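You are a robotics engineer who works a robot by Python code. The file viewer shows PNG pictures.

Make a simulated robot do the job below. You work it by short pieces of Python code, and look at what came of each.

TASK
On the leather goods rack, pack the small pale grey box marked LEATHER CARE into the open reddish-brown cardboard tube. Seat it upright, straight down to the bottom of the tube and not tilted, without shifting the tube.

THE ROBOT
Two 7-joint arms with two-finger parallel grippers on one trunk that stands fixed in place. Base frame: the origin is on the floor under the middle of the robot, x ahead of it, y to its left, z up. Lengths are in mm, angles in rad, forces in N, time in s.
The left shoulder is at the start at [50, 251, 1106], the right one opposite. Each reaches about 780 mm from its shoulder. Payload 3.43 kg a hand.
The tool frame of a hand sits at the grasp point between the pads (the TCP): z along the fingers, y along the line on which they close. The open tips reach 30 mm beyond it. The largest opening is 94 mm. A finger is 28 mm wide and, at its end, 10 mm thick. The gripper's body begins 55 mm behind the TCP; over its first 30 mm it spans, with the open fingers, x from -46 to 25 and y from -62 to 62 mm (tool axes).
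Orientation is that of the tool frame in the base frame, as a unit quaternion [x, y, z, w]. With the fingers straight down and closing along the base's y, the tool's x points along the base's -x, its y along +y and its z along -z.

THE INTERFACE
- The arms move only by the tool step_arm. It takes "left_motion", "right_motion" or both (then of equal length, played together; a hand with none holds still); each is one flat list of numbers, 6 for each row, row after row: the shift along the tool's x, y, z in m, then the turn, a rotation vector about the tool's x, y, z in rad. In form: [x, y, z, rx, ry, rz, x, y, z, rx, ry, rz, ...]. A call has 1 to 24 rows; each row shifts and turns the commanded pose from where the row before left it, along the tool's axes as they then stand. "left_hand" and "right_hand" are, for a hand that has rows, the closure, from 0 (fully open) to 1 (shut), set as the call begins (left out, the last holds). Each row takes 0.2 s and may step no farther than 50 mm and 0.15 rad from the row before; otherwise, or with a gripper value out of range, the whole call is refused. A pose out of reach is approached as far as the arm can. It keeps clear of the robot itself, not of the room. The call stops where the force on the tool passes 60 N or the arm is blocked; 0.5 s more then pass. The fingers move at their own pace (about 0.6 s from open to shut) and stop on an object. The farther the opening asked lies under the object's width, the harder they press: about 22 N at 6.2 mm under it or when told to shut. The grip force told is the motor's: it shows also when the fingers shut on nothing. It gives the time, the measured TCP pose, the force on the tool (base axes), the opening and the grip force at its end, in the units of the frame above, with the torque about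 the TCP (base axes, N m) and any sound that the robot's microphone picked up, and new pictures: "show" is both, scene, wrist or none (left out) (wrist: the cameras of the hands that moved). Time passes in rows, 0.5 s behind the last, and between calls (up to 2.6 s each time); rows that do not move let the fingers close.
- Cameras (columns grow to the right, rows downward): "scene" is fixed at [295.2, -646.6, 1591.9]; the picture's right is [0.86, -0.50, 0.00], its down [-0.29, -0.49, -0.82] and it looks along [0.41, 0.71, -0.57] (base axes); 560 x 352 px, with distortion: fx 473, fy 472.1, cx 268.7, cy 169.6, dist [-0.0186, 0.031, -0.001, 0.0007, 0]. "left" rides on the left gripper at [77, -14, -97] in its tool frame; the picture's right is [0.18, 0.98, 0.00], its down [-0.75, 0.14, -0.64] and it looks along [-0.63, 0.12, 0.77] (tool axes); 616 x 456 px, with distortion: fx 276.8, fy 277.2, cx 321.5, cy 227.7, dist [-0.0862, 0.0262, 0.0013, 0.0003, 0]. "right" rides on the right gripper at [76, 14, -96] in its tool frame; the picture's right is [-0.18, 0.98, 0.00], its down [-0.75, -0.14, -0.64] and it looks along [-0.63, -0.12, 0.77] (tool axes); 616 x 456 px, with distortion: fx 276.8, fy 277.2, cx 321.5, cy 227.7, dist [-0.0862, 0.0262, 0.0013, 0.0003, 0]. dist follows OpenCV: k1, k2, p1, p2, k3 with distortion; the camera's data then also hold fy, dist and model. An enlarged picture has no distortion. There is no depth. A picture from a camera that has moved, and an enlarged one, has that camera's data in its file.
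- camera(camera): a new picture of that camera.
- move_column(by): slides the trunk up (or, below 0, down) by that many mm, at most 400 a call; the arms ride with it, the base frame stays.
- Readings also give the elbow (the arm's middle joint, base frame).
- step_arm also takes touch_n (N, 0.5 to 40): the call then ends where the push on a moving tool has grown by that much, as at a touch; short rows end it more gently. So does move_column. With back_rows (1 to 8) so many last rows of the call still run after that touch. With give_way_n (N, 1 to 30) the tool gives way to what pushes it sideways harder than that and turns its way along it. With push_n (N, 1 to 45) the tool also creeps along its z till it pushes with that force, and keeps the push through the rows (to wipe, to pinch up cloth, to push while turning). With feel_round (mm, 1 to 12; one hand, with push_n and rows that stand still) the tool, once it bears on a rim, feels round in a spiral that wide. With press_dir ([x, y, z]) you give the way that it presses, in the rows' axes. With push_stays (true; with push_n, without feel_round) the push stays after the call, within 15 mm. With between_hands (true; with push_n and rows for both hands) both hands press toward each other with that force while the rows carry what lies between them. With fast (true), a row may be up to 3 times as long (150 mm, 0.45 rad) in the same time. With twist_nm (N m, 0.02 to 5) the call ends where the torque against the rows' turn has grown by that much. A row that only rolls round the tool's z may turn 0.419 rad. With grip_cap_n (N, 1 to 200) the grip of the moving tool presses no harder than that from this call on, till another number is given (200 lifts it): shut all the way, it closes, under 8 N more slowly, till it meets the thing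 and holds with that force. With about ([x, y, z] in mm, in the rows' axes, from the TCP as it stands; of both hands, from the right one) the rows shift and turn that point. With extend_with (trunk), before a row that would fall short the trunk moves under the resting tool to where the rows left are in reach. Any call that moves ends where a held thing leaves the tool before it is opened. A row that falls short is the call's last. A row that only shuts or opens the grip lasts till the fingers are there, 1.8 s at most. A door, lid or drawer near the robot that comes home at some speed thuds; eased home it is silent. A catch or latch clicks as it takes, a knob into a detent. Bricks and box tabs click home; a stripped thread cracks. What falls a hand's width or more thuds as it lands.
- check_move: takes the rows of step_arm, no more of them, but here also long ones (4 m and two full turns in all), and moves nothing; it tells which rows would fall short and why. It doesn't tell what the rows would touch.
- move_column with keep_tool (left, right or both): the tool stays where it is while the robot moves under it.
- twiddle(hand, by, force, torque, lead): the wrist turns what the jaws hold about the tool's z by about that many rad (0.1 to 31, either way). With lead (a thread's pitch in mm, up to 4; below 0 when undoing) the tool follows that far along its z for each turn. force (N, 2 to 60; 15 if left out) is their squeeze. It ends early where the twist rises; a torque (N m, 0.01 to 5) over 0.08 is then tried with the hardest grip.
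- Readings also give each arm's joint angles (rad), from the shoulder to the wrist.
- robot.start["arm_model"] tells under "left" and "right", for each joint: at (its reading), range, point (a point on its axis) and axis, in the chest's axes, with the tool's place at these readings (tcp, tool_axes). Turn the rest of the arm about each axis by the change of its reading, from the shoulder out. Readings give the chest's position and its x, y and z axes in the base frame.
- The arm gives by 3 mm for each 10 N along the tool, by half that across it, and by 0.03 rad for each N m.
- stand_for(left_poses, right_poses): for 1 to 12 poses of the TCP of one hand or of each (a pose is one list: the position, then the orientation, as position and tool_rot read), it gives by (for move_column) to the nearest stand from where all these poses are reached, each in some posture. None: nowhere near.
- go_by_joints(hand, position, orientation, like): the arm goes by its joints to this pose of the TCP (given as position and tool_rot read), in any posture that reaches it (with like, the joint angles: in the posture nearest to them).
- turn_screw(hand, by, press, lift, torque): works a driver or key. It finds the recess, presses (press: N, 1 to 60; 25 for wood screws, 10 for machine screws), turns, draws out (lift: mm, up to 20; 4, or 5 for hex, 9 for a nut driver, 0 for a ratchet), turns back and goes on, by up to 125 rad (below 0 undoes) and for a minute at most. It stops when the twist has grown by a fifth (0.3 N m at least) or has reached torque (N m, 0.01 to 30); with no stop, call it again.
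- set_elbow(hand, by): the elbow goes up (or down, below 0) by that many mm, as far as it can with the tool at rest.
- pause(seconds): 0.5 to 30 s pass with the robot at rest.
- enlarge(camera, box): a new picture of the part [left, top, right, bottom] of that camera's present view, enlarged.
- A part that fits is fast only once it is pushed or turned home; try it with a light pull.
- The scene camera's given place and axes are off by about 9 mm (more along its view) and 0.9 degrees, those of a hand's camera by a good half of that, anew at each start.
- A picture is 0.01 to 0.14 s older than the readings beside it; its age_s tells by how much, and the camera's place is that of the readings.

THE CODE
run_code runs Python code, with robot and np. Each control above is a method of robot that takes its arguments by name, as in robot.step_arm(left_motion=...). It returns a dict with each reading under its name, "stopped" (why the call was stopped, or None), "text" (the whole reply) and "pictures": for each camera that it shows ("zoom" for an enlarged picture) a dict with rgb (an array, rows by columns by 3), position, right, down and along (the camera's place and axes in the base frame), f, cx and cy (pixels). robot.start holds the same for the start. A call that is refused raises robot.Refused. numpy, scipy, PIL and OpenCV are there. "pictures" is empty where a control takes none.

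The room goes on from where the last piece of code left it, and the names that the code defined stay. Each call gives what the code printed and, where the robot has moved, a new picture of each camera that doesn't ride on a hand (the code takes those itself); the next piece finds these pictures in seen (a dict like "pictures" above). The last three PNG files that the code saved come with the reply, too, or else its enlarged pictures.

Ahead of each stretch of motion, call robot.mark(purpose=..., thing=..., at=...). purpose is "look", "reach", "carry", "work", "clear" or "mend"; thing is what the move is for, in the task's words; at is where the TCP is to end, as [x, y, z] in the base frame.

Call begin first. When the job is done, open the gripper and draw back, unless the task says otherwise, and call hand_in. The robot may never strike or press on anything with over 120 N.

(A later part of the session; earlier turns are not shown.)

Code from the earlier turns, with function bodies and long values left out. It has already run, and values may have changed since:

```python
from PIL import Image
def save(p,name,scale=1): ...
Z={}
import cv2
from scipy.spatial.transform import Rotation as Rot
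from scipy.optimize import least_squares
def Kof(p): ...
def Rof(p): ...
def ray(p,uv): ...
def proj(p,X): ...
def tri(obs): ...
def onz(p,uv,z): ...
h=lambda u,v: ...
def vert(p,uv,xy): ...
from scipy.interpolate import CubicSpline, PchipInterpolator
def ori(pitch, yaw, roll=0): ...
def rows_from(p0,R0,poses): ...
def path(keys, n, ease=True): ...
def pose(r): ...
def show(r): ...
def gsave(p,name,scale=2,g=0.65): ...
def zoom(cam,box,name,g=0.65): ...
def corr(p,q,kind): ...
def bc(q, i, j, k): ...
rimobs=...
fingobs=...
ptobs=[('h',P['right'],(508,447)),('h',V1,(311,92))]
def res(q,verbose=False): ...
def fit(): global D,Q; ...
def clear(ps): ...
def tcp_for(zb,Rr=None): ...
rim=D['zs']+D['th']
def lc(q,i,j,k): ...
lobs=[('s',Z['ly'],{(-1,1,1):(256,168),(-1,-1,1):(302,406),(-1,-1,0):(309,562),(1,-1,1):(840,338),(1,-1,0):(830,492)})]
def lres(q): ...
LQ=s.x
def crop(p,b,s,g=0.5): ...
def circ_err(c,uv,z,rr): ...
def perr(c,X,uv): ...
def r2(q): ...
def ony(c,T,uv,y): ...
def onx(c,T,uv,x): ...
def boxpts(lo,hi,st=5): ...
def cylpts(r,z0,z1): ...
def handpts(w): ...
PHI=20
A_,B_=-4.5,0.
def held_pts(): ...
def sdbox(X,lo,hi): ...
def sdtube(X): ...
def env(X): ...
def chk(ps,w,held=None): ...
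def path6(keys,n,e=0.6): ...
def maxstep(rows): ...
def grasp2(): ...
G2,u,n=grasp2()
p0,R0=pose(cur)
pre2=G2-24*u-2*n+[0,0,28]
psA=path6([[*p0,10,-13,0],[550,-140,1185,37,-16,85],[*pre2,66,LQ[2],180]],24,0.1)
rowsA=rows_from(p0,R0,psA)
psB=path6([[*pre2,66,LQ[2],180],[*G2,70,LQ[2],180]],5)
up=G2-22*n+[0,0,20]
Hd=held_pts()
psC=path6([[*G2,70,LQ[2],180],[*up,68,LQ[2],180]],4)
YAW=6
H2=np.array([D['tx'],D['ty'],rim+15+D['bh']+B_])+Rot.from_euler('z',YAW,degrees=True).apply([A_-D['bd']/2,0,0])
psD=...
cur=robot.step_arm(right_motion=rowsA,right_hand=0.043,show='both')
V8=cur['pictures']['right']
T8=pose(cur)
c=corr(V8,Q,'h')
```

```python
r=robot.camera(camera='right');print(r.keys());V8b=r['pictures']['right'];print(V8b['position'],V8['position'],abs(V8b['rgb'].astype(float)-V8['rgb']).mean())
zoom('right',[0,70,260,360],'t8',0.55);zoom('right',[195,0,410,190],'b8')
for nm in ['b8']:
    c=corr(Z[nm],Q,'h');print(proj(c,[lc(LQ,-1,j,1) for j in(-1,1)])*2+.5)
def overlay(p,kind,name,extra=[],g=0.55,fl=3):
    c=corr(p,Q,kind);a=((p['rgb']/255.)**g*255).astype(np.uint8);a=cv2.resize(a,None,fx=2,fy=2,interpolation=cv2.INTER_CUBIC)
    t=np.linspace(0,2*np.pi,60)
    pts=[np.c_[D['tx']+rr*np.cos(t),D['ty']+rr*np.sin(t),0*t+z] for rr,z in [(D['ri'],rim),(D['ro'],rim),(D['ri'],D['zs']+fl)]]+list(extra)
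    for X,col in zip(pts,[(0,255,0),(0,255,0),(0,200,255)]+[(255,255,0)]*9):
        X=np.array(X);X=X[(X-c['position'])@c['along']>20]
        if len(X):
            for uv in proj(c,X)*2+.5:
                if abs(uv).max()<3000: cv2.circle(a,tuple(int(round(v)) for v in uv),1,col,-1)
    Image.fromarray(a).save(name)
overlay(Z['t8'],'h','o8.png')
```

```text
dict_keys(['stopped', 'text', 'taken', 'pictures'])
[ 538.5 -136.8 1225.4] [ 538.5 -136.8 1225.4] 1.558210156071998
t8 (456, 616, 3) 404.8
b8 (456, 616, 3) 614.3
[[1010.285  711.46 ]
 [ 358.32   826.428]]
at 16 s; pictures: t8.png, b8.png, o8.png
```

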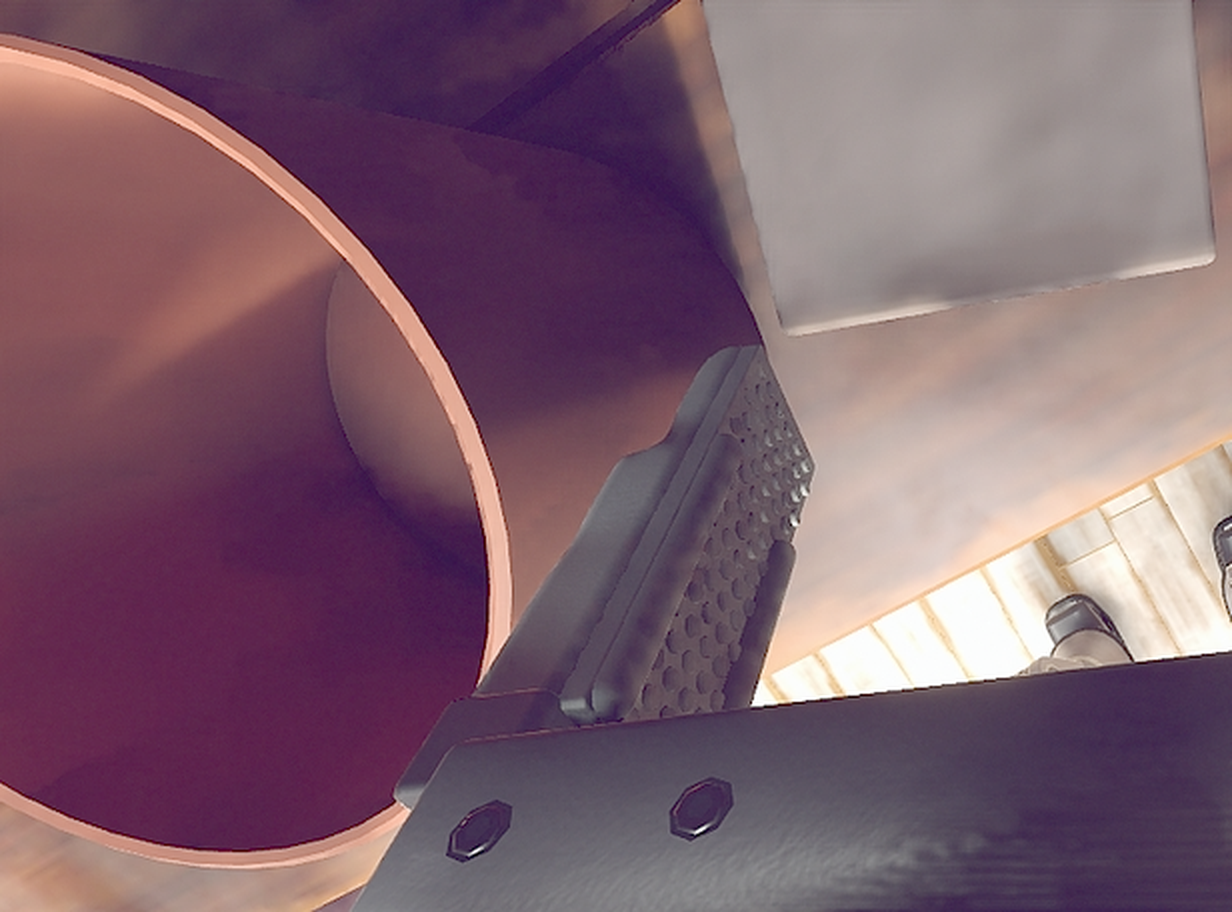

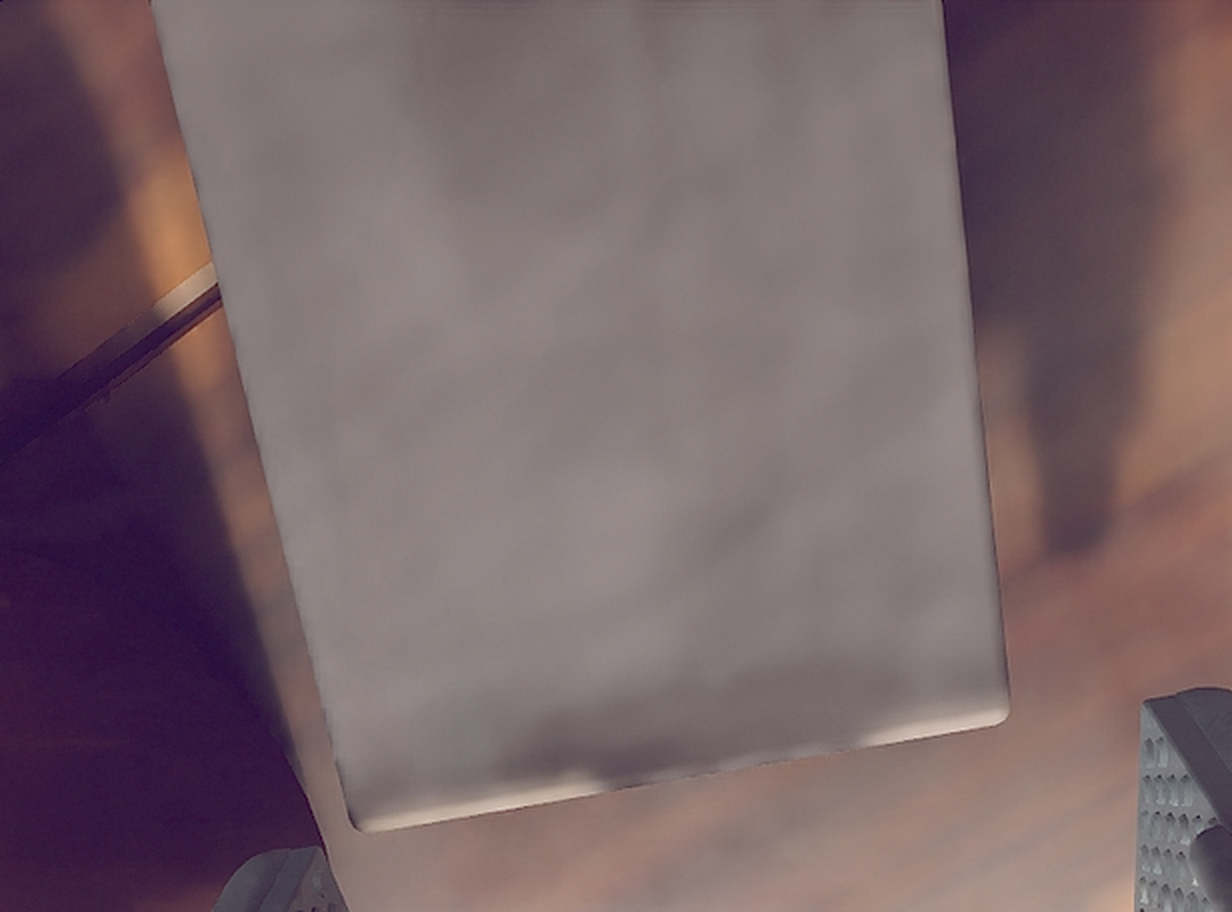

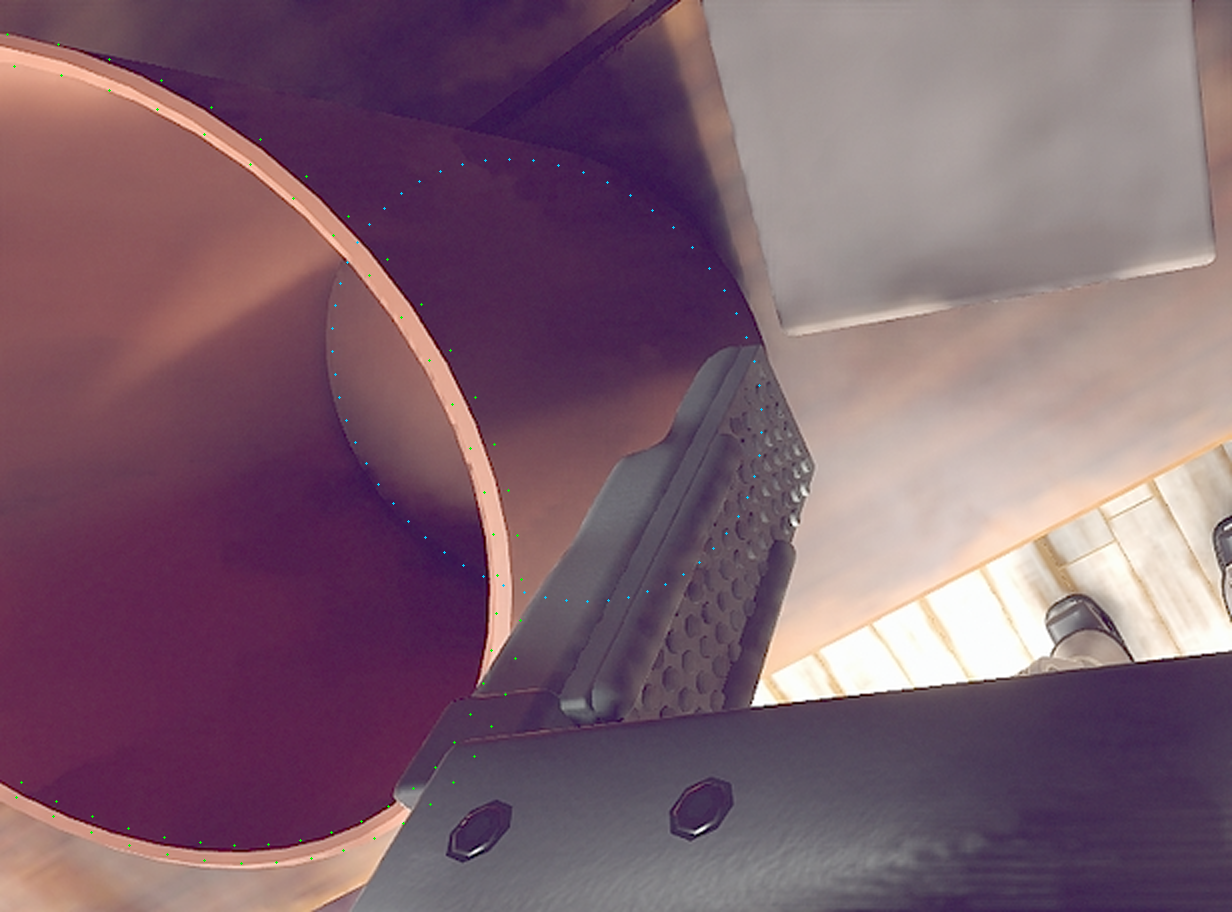

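```python
c=corr(V8,Q,'h');print('floor things',onz(c,h(685,530),30),onz(c,h(800,475),30))
rimobs.append(('h',Z['t8'],'ri',[(20,65),(110,90),(200,137),(300,208),(370,287),(430,377),(470,470),(488,570),(487,640),(350,827),(250,850),(150,840),(50,807)]))
rimobs.append(('h',Z['t8'],'ro',[(60,45),(200,105),(300,178),(400,291),(470,413),(508,540),(250,868)]))
fingobs.append(('s',Z['s8'],T8,{(14,-45,30):(471,286),(14,55,30):(512,511),(-14,55,30):(425,547)}))
ptobs.append(('h',V8,(1191,208)))
fit();rim=D['zs']+D['th']
c=corr(Z['t8'],Q,'h')
print('floor',least_squares(lambda q:[circ_err(c,uv,D['zs']+q[0],D['ri']) for uv in [(338,275),(327,330),(331,385),(350,440)]],[3]).x)
lobs.append(('h',Z['b8'],{(-1,-1,1):(1012,722),(-1,1,1):(352,835)}))
s=least_squares(lres,LQ);LQ=s.x;print(LQ,s.fun)
c=corr(Z['b8'],Q,'h');X=np.array([onz(c,h(*uv),D['zs']+D['bd']) for uv in [(1012,722),(944,0),(352,835),(151,0)]]);print(X)
for a,b in [(0,1),(2,3),(0,2)]: print(np.degrees(np.arctan2(*(X[b]-X[a])[1::-1])),np.linalg.norm(X[b]-X[a]))
G2,u,n=grasp2();print(G2,(X[0]+X[2])/2)
psB=path6([[*pre2,66,-19.926,180],[*G2,70,LQ[2],180]],6);print(chk(psB,90).round(1))
zoom('right',[300,215,460,300],'feet')
```

```text
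floor things [ 74.987 126.657  30.   ] [  71.591 -164.579   30.   ]
box [ 0.1  0.1 -0.1 -0.5  0.3 -1.3  0.2 -0.2  0.7 -1.1 -0.4  0.3 -0.2  0.5]
box [-0.4 -0.  -0.4 -0.5 -0.1 -0.4  0.1  0.   0.4 -0.5  0.3 -0.5]
box [-0.8 -0.  -0.4 -0. ]
rimri [-0.3 -0.   0.2  0.3  0.1  0.2 -0.1  0.1 -0.1 -0.1  0.7]
rimri [-0.2  0.   0.5  0.6  0.4  0.1 -0.1 -0.1 -0.2 -0.4 -0.1 -0.2 -0.6 -0.4
 -0.1]
rimro [ 0.4 -0.3  0.8  0.5  0.1]
rimro [-0.1  0.1]
rimbot [-0.1 -0.5 -0.1 -0.  -0.2]
rimbot [ 0.4 -0.3 -0.4]
rimbot [-0.2  0.6  0.7]
rimri [-0.   0.1 -0.2  0.4 -0.1 -0.   0.  -0.2  0.   0.1  0.2 -0.1  0. ]
rimro [-0.1  0.1  0.1 -0.3 -0.4 -0.2  0.3]
fing [ 1.1  0.3  0.1  0.3  0.8  0.  -0.6 -0. ]
fing [-0.3 -0.4 -0.7 -0.9  0.4 -0.6  1.   1. ]
fing [ 0.9  0.2 -0.4  1.1 -0.   1.2]
fing [-0.6 -0.4 -0.5 -1.1 -0.6  0.1]
pt [-0.5  2.4]
pt [-0.6 -0.5]
pt [-0.5  1.1]
{'sx': (2.0, 2.1), 'sy': (-8.0, 2.0), 'sz': (-3.4, 1.5), 'sa': (0.4, 0.1), 'sb': (-0.3, 0.2), 'sc': (0.1, 0.1), 'hx': (-3.1, 0.4), 'hy': (1.3, 0.5), 'hz': (3.2, 0.6), 'ha': (0.0, 0.1), 'hb': (-0.1, 0.1), 'hc': (0.1, 0.1), 'zs': (1025.5, 0.6), 'bx': (732.6, 0.6), 'by': (-177.4, 0.4), 'byaw': (-23.2, 0.3), 'bw': (79.1, 0.5), 'bd': (48.8, 0.5), 'bh': (118.9, 0.5), 'tx': (576.6, 0.6), 'ty': (1.7, 0.6), 'ro': (59.7, 0.4), 'ri': (56.5, 0.3), 'th': (100.0, 0.5), 'cx': (481.8, 0.9), 'cy': (-289.1, 0.9)}
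floor [3.136]
[ 596.432 -136.323  -19.941] [ 0.045  0.112 -0.632 -0.313 -0.242  0.455 -0.637 -0.692 -0.707  0.31
 -0.123 -1.222  0.273 -0.917]
[[ 525.929 -152.83  1074.289]
 [ 591.28  -177.122 1074.289]
 [ 553.426  -78.094 1074.289]
 [ 634.178 -108.051 1074.289]]
-20.390521491336106 69.72023925711868
-20.35359258090645 86.13032435837174
69.80048678220065 79.6340304133131
[ 539.859 -117.926 1078.789] [ 539.677 -115.462 1074.289]
[[ 519.5 -112.5 1103.     8.    44.5   33.8  110.3    5. ]
 [ 523.6 -113.6 1098.2    7.7   39.6   34.6  109.1    2. ]
 [ 528.4 -114.9 1092.4    7.2   33.9   37.1  107.8    2.4]
 [ 533.3 -116.2 1086.7    6.6   28.2   40.9  106.5    2.8]
 [ 537.3 -117.2 1081.8    5.    23.3   44.8  105.6    3.2]
 [ 539.9 -117.9 1078.8    4.7   20.3   47.2  105.1    3.4]]
feet (456, 616, 3) 1042.0
at 16 s; pictures: feet.png
```

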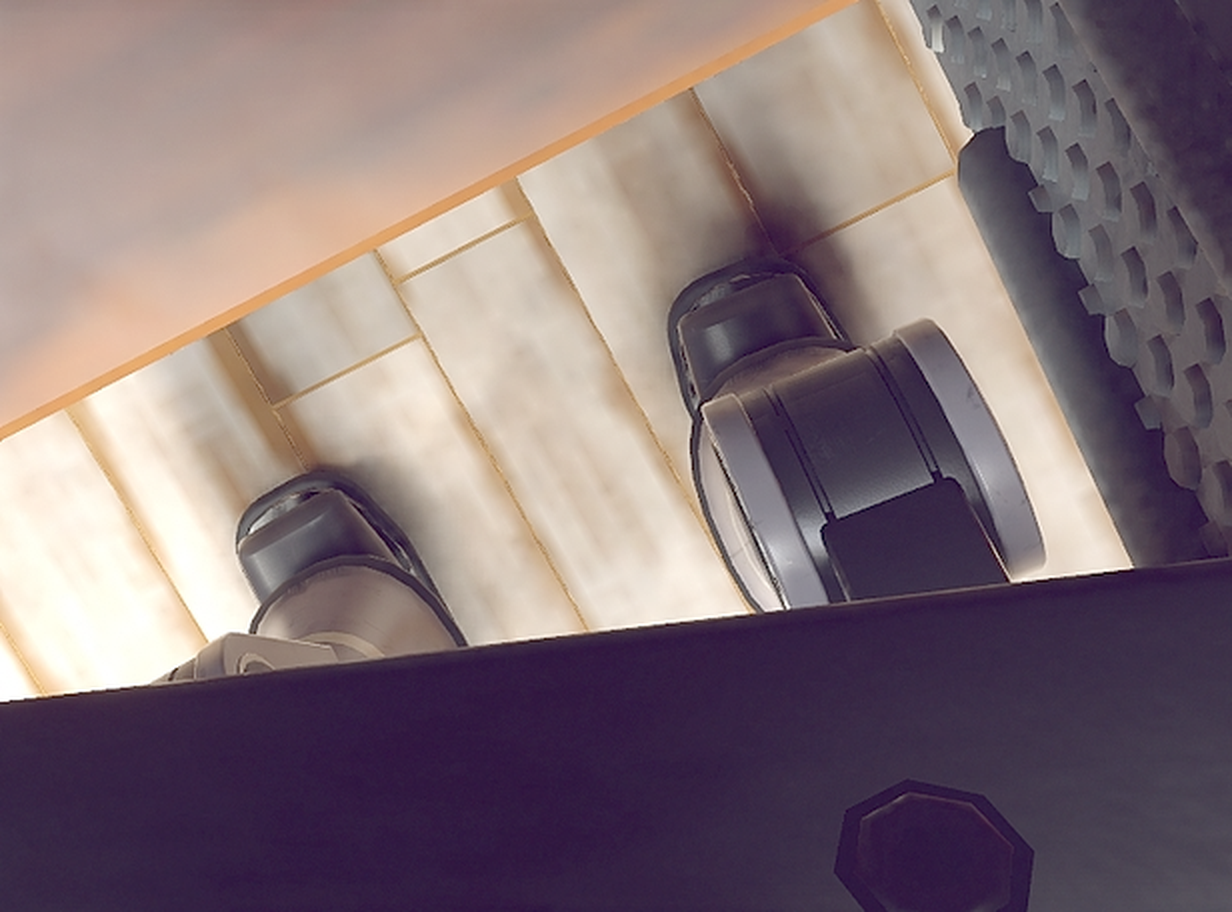

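```python
LQ=np.array([0,0,-20.3]);u=np.array([np.cos(np.radians(-20.3)),np.sin(np.radians(-20.3)),0]);LQ[:2]=((X[0]+X[2])/2+u*D['bh']/2)[:2]
G2,u,n=grasp2();G2=G2+0.3*n
p0,R0=pose(cur);print((p0-G2)@n,(p0-G2)@u,np.degrees((R0*ori(66,-19.926,180).inv()).as_rotvec()))
psB=path6([[*p0,66,-19.926,180],[*(G2-20*u-0.7*n+[0,0,22]),67,-20.1,180],[*G2,70,LQ[2],180]],7,0.3);C=chk(psB,90);print(C.round(1))
assert C[:,3:].min()>2
cur=robot.step_arm(right_motion=rows_from(p0,R0,psB),touch_n=4,show='both')
show(cur);print(G2)
V9=cur['pictures']['right'];T9=pose(cur)
gsave(V9,'v9.png');zoom('scene',[190,180,290,280],'s9');zoom('right',[190,110,480,300],'b9')
```

```text
-4.340477382530881 -24.290192364371077 [0.119 0.082 0.057]
[[ 517.5 -111.3 1103.8    7.7   45.3   34.   111.4    6.3]
 [ 520.9 -110.8 1099.8    6.    41.2   34.1  112.     3.5]
 [ 524.7 -111.  1095.3    4.9   36.8   35.7  111.7    4.5]
 [ 528.7 -111.7 1090.7    4.2   32.2   37.9  111.     5.2]
 [ 532.6 -113.  1086.2    4.1   27.7   41.1  109.7    5.3]
 [ 536.2 -114.9 1082.1    3.2   23.6   44.5  107.9    4.7]
 [ 539.1 -117.1 1078.8    4.1   20.3   47.2  105.9    3.7]]
stopped None
clock 17.6
right_position [541.6, -116.4, 1076.7]
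right_tool_rot [0.969, -0.174, 0.174, 0.032]
right_ft_force [0.0, 0.2, 0.2]
right_ft_torque [-0.02, 0.03, 0.01]
right_grip_width 90.0
right_grasp_force 0.0
right_joint angles [1.89, 0.332, -1.548, 1.358, -1.651, 1.689, 1.356]
right_elbow [321.9, -330.5, 1198.2]
chest position [0.2, 1.2, 1104.9]
[ 539.087 -117.056 1078.789]
s9 (350, 560, 3) 1647.6
b9 (456, 616, 3) 566.0
at 18 s; pictures: scene, v9.png, s9.png, b9.png
```

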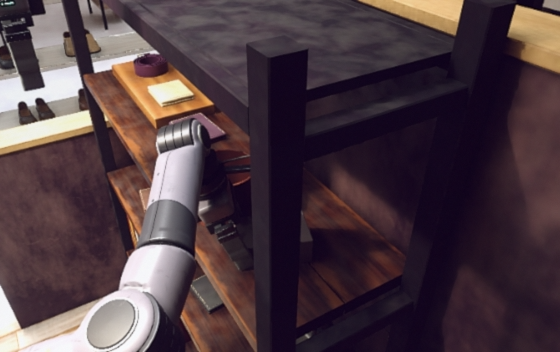

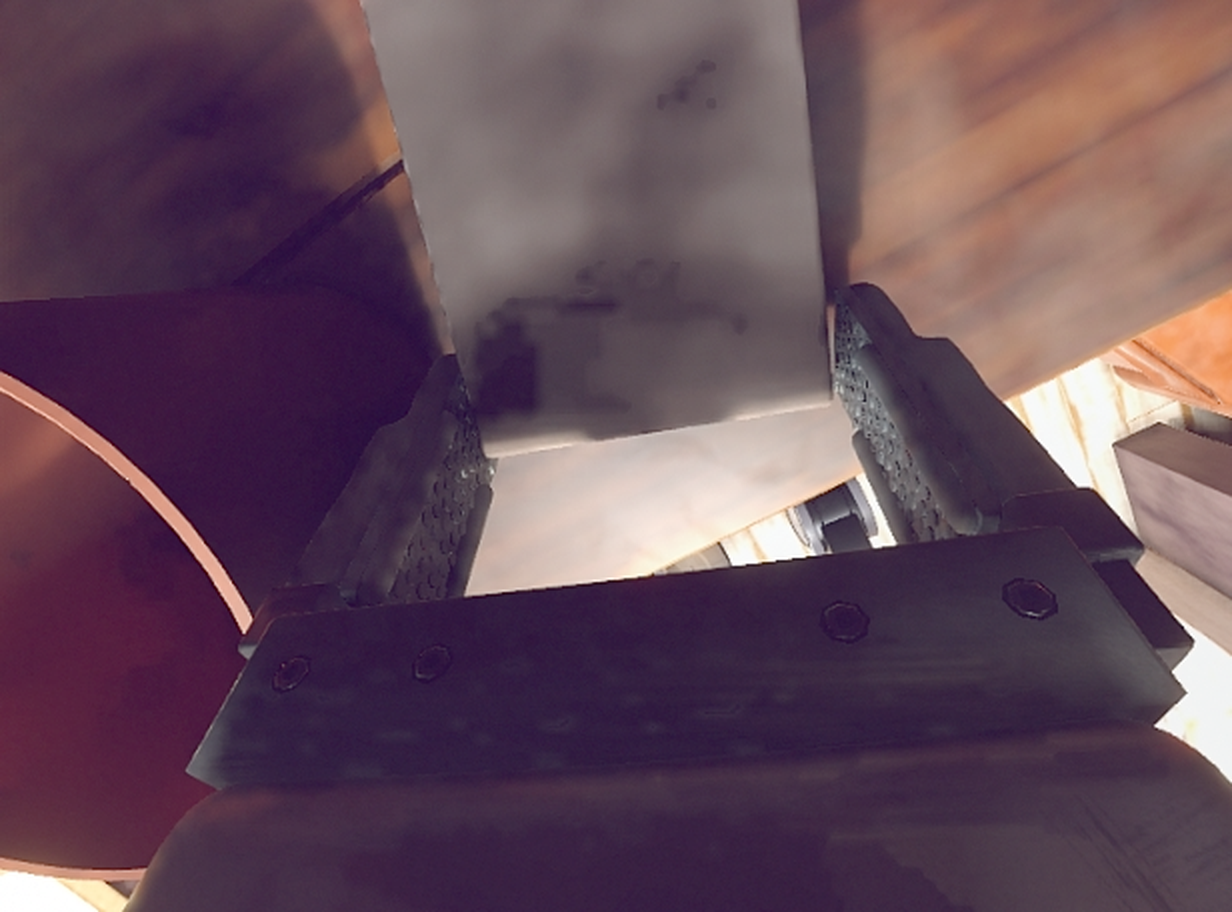

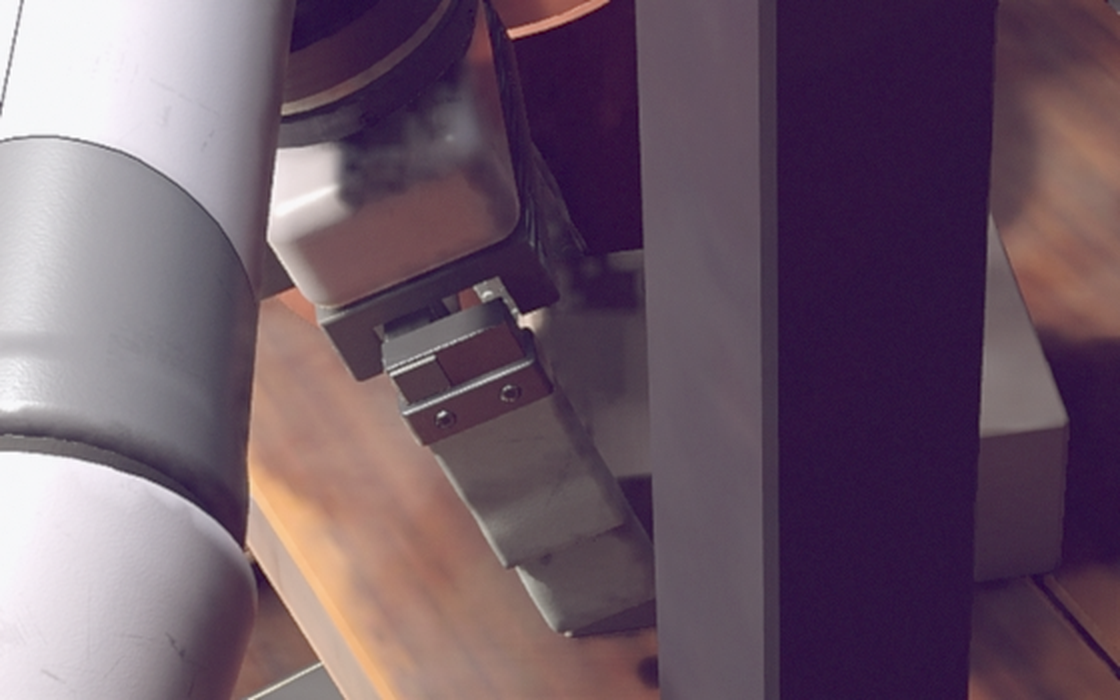

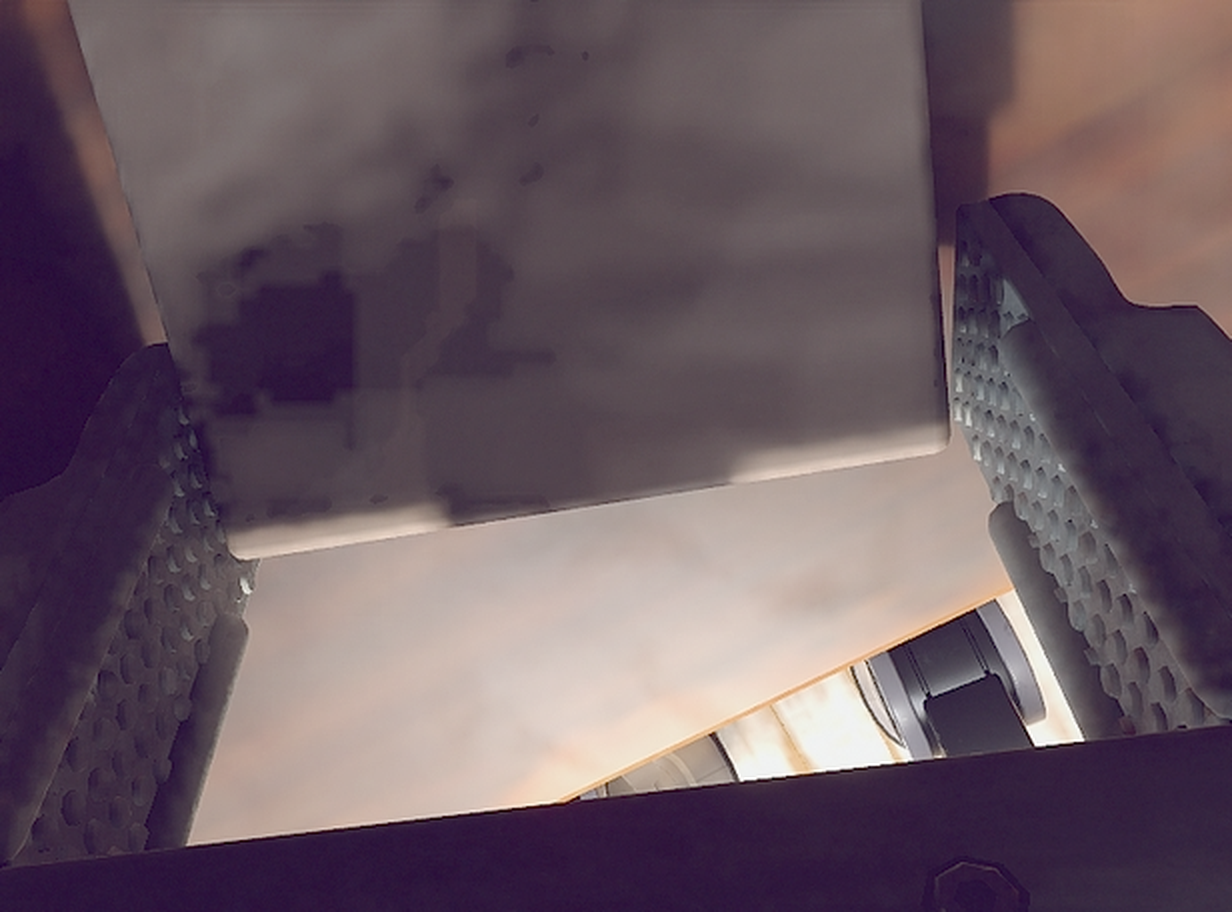

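```python
c=corr(Z['b9'],Q,'h')
def edgefit(c,T,uvl,uvr):
    f=lambda q:np.r_[perr(c,T[0]+T[1].apply([q[0],q[1]-39.7,q[2]]),uvl),perr(c,T[0]+T[1].apply([q[0],q[1]+39.7,q[2]]),uvr)]
    s=least_squares(f,[0,0,0]);return s.x,s.fun
e,f=edgefit(c,T9,(232,562),(951,451));print(e,f,'a,b',-ori(20,0).apply(e))
print('rib end',ony(c,T9,(1030,317),45.3),ony(c,T9,(1008,502),45.3),'tip',ony(c,T9,(957,206),45.3))
```

```text
[-1.858 -0.761  1.932] [-0.029 -0.186  0.029  0.186] a,b [-2.451  0.761 -1.085]
rib end [13.755 45.3    0.513] [-9.866 45.3    2.221] tip [13.906 45.3   25.944]
at 18 s; pictures: none, as the robot has not moved
```

```python
p0,R0=pose(cur)
cur=robot.step_arm(right_motion=rows_from(p0,R0,[(p0-1.2*u+[0,0,1.6],R0)]))
cur=robot.step_arm(right_motion=[0.]*6,right_hand=1,show='both')
show(cur)
V10=cur['pictures']['right'];T10=pose(cur)
gsave(V10,'v10.png');zoom('right',[190,110,480,300],'b10')
```

```text
stopped None
clock 19.3
right_position [540.7, -117.0, 1078.2]
right_tool_rot [0.969, -0.175, 0.174, 0.032]
right_ft_force [-0.7, 0.6, -0.5]
right_ft_torque [0.06, -0.01, 0.02]
right_grip_width 78.6
right_grasp_force 21.6
right_joint angles [1.892, 0.333, -1.546, 1.36, -1.649, 1.693, 1.358]
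right_elbow [322.1, -325.9, 1196.2]
chest position [0.1, 1.3, 1104.9]
b10 (456, 616, 3) 566.0
at 19 s; pictures: scene, v10.png, b10.png
```

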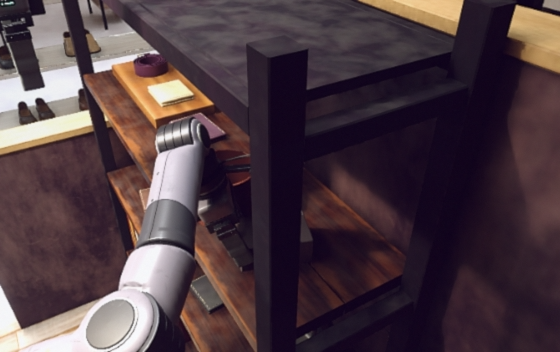

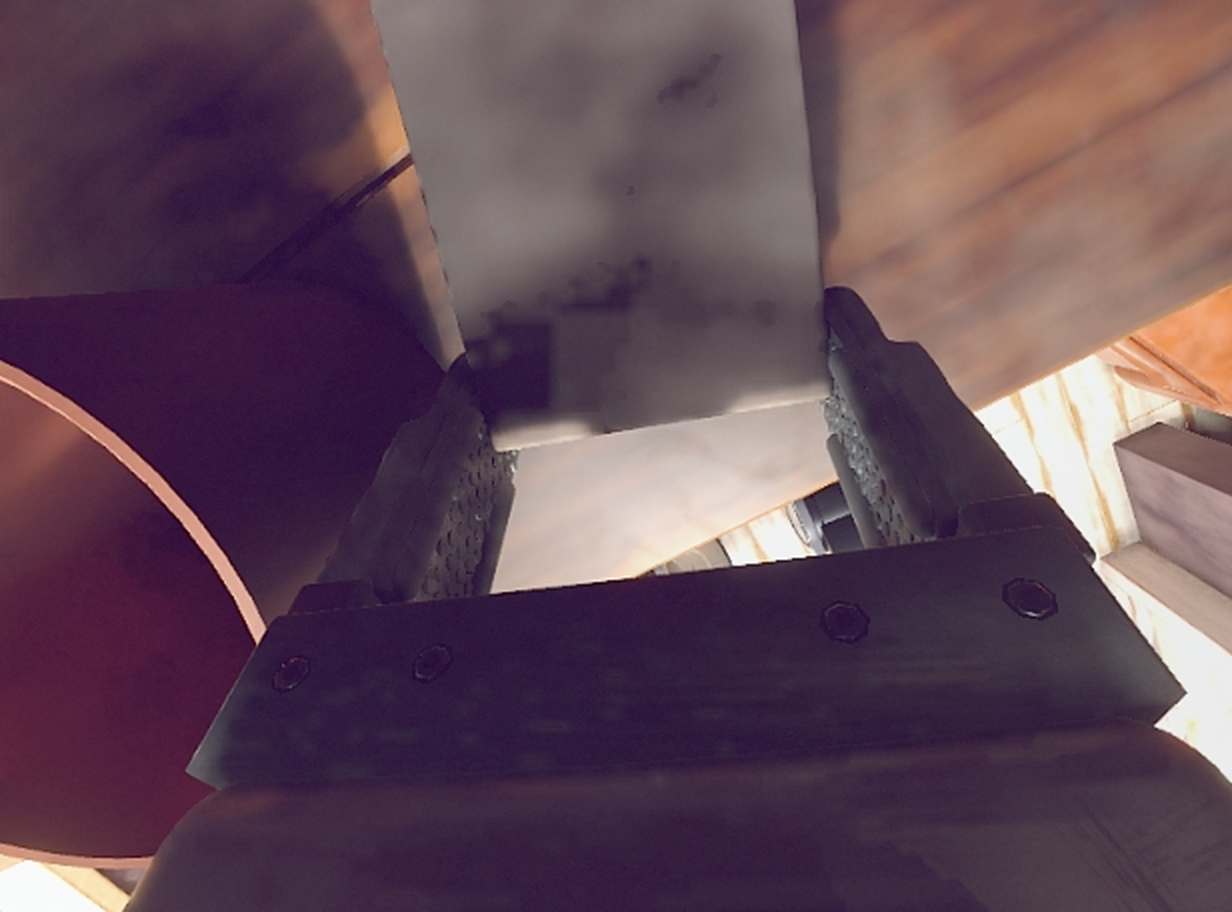

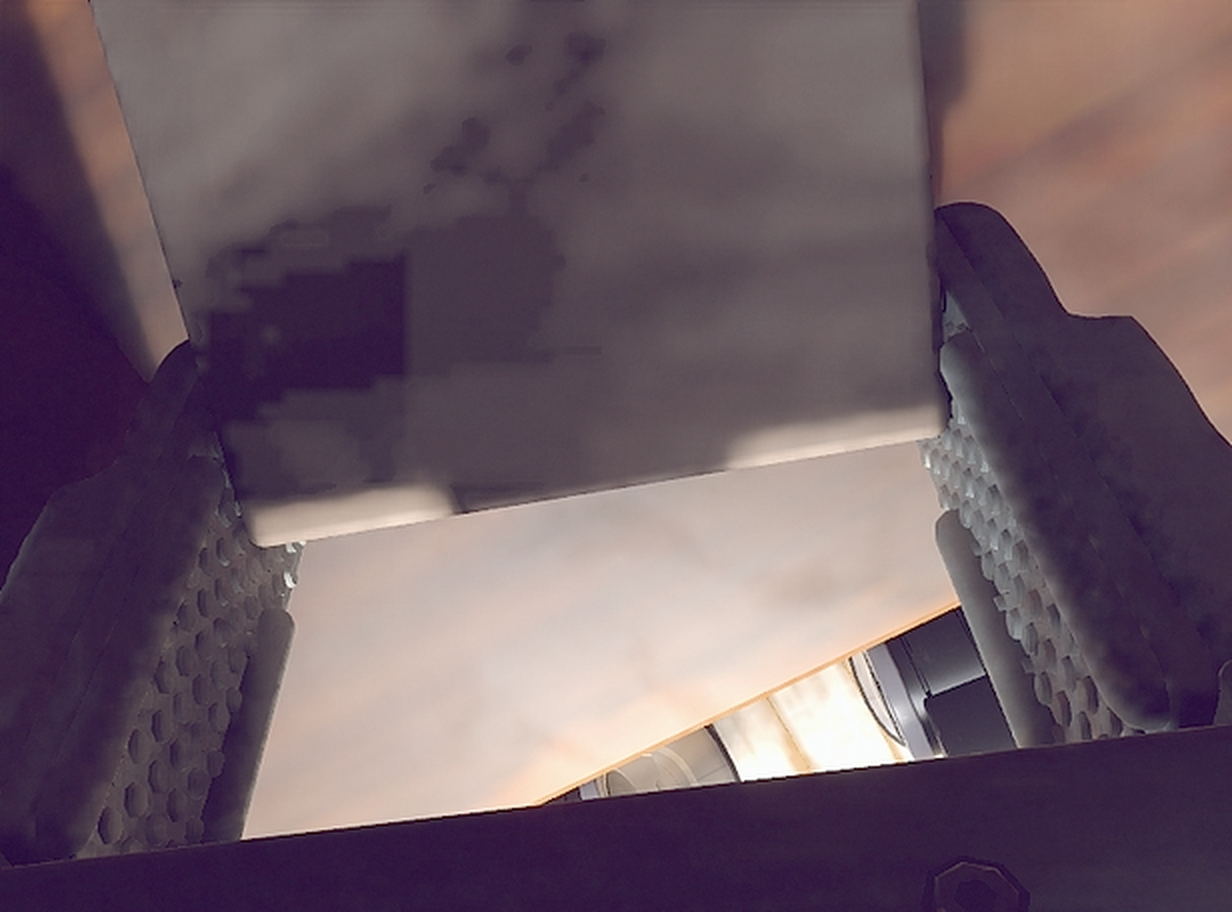

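```python
robot.mark(purpose='mend',thing='pale grey box marked LEATHER CARE',at=[555,-160,1215])
p0,R0=pose(cur)
ps=[(p0+d*n*-1+[0,0,z],R0) for d,z in [(0,3),(3,8),(9,13),(16,17),(22,20)]]
cur=robot.step_arm(right_motion=rows_from(p0,R0,ps),show='both')
show(cur)
V11=cur['pictures']['right'];T11=pose(cur)
gsave(V11,'v11.png');zoom('scene',[190,170,340,290],'s11')
Image.fromarray(np.clip(abs(V11['rgb'].astype(float)-V10['rgb'])*4,0,255).astype(np.uint8)).resize((1232,912)).save('c2.png')
```

```text
stopped None
clock 20.8
right_position [531.5, -137.2, 1099.3]
right_tool_rot [0.969, -0.173, 0.172, 0.03]
right_ft_force [0.0, 0.4, -1.3]
right_ft_torque [0.03, 0.1, -0.02]
right_grip_width 78.6
right_grasp_force 21.2
right_joint angles [1.927, 0.391, -1.524, 1.395, -1.623, 1.731, 1.333]
right_elbow [315.8, -347.7, 1205.9]
chest position [0.2, 1.3, 1104.9]
s11 (350, 560, 3) 1374.0
at 21 s; pictures: scene, v11.png, s11.png, c2.png
```

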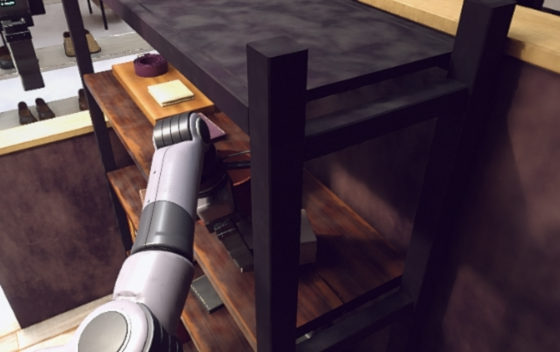

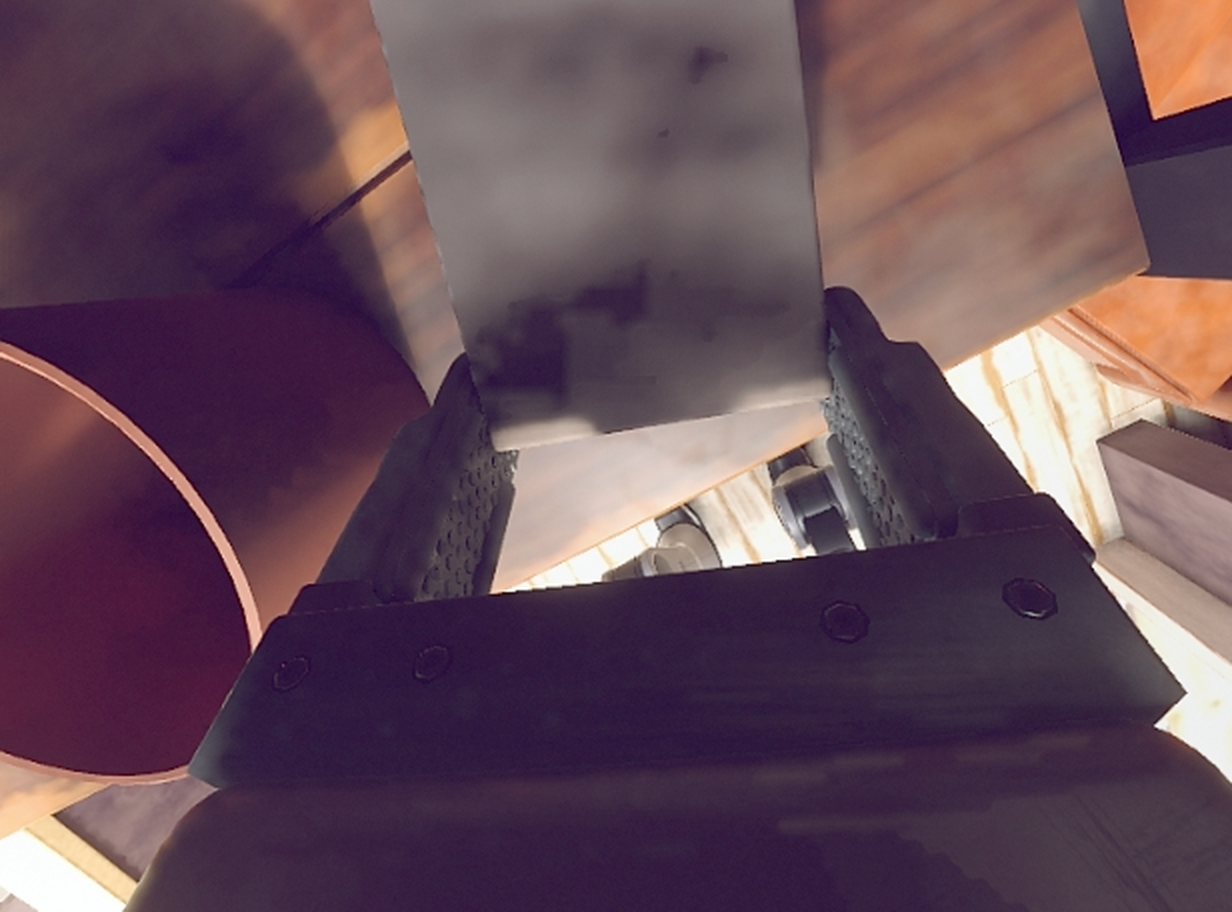

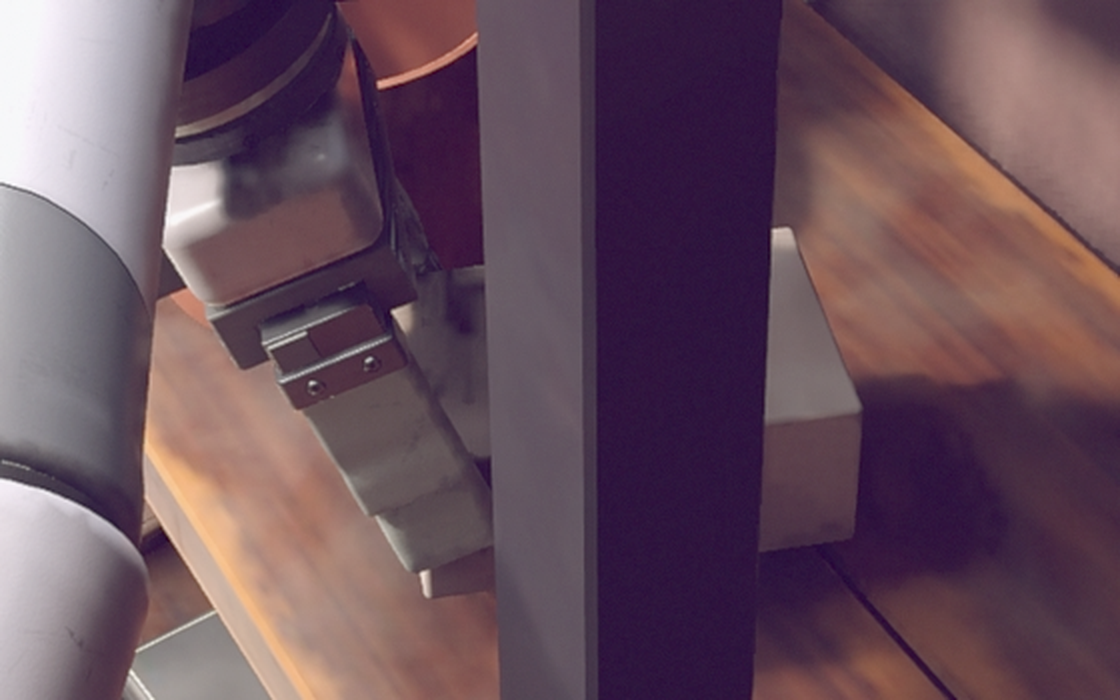

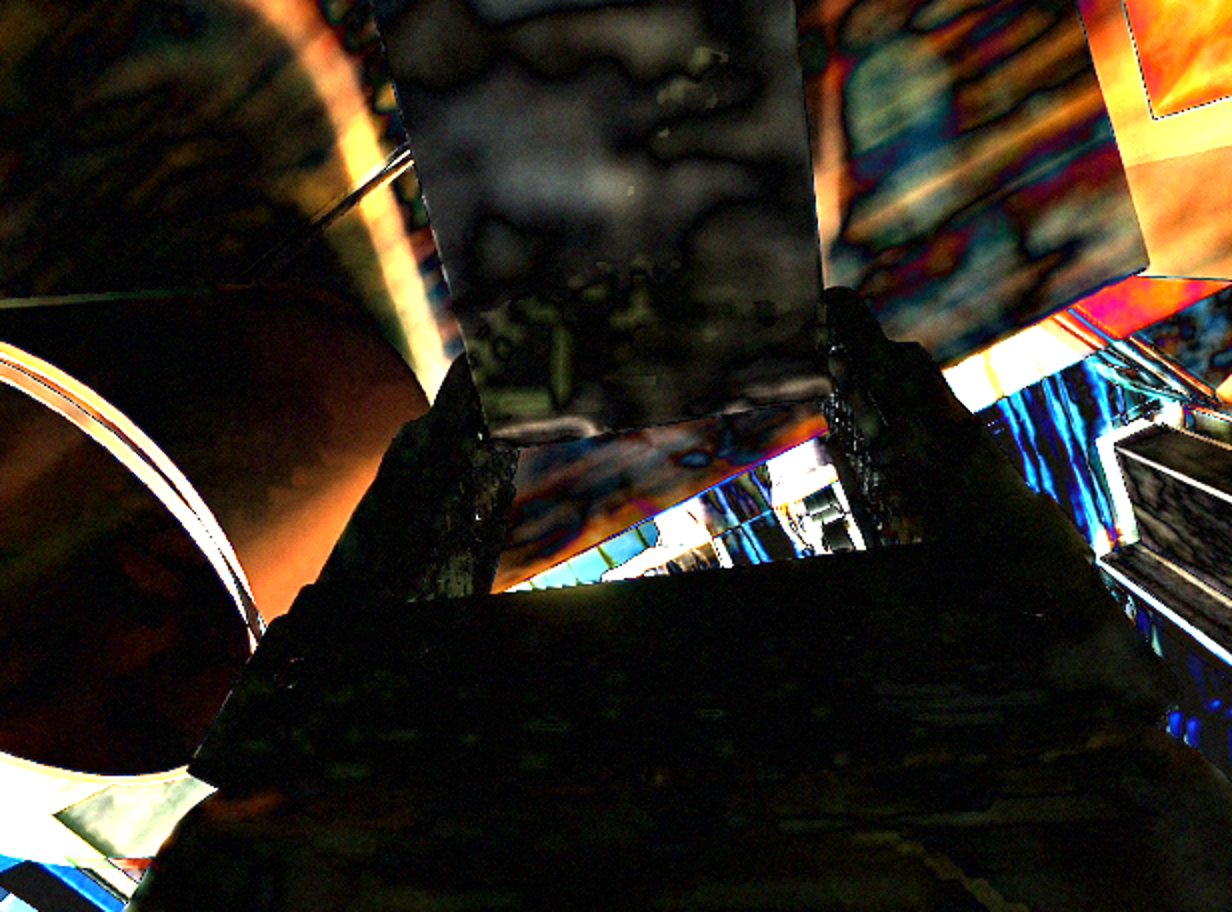

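```python
p0,R0=pose(cur)
psD=path6([[*p0,70,-20.3,180],[547,-183,1130,54,-19,122],[560,-192,1165,37,-17,62],[565,-165,1205,20,-14,0]],24,0.1)
C=chk(psD,79,held_pts());print(C.round(0));rows=rows_from(p0,R0,psD);print(maxstep(rows))
ck=robot.check_move(right_motion=rows)['text'];print(ck)
if C[:,3:].min()>15 and 'every row' in ck and maxstep(rows)[1]<0.15:
    robot.mark(purpose='mend',thing='pale grey box marked LEATHER CARE',at=[565,-165,1205])
    cur=robot.step_arm(right_motion=rows,show='both')
    show(cur)
    V12=cur['pictures']['right'];T12=pose(cur)
    gsave(V12,'v12.png');zoom('scene',[190,140,340,280],'s12');zoom('left',[60,160,220,290],'l12')
```

```text
[[ 533. -145. 1103.   38.   42.   26.   84.   53.   22.]
 [ 535. -152. 1106.   43.   43.   26.   78.   59.   24.]
 [ 537. -159. 1110.   49.   44.   25.   70.   63.   26.]
 [ 539. -165. 1114.   56.   45.   25.   63.   65.   28.]
 [ 541. -171. 1118.   63.   46.   26.   59.   64.   30.]
 [ 543. -176. 1122.   70.   48.   28.   57.   60.   32.]
 [ 545. -180. 1126.   77.   49.   28.   56.   54.   35.]
 [ 547. -183. 1130.   83.   51.   29.   56.   46.   39.]
 [ 549. -185. 1134.   89.   54.   31.   57.   38.   39.]
 [ 551. -187. 1139.   95.   57.   32.   56.   32.   37.]
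 [ 553. -188. 1143.   91.   61.   35.   54.   29.   34.]
 [ 555. -190. 1148.   85.   66.   37.   54.   29.   31.]
 [ 557. -191. 1153.   80.   69.   39.   55.   33.   28.]
 [ 558. -192. 1157.   76.   73.   42.   55.   39.   25.]
 [ 559. -192. 1162.   76.   78.   45.   53.   41.   23.]
 [ 560. -192. 1167.   77.   84.   48.   52.   39.   22.]
 [ 561. -191. 1172.   76.   90.   51.   53.   37.   21.]
 [ 562. -189. 1177.   73.   98.   53.   52.   37.   22.]
 [ 563. -186. 1181.   72.  106.   57.   51.   39.   25.]
 [ 564. -183. 1186.   74.  115.   59.   53.   43.   29.]
 [ 564. -179. 1191.   78.  116.   62.   55.   48.   35.]
 [ 565. -175. 1196.   83.  115.   65.   59.   55.   42.]
 [ 565. -170. 1200.   89.  115.   67.   65.   62.   51.]
 [ 565. -165. 1205.   85.  113.   69.   71.   70.   61.]]
(np.float64(8.324519995618644), np.float64(0.14834739672708297))
every row is in reach
stopped None
clock 26.0
right_position [564.8, -165.7, 1204.9]
right_tool_rot [0.1, 0.812, -0.072, 0.57]
right_ft_force [0.1, 0.3, -1.8]
right_ft_torque [0.05, 0.05, 0.02]
right_grip_width 78.6
right_grasp_force 21.8
right_joint angles [2.302, 0.49, -1.93, 1.778, -2.182, 1.367, -1.552]
right_elbow [256.0, -375.6, 1282.5]
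chest position [-0.5, 0.0, 1108.0]
s12 (350, 560, 3) 1178.3
l12 (456, 616, 3) 910.0
at 26 s; pictures: scene, v12.png, s12.png, l12.png
```

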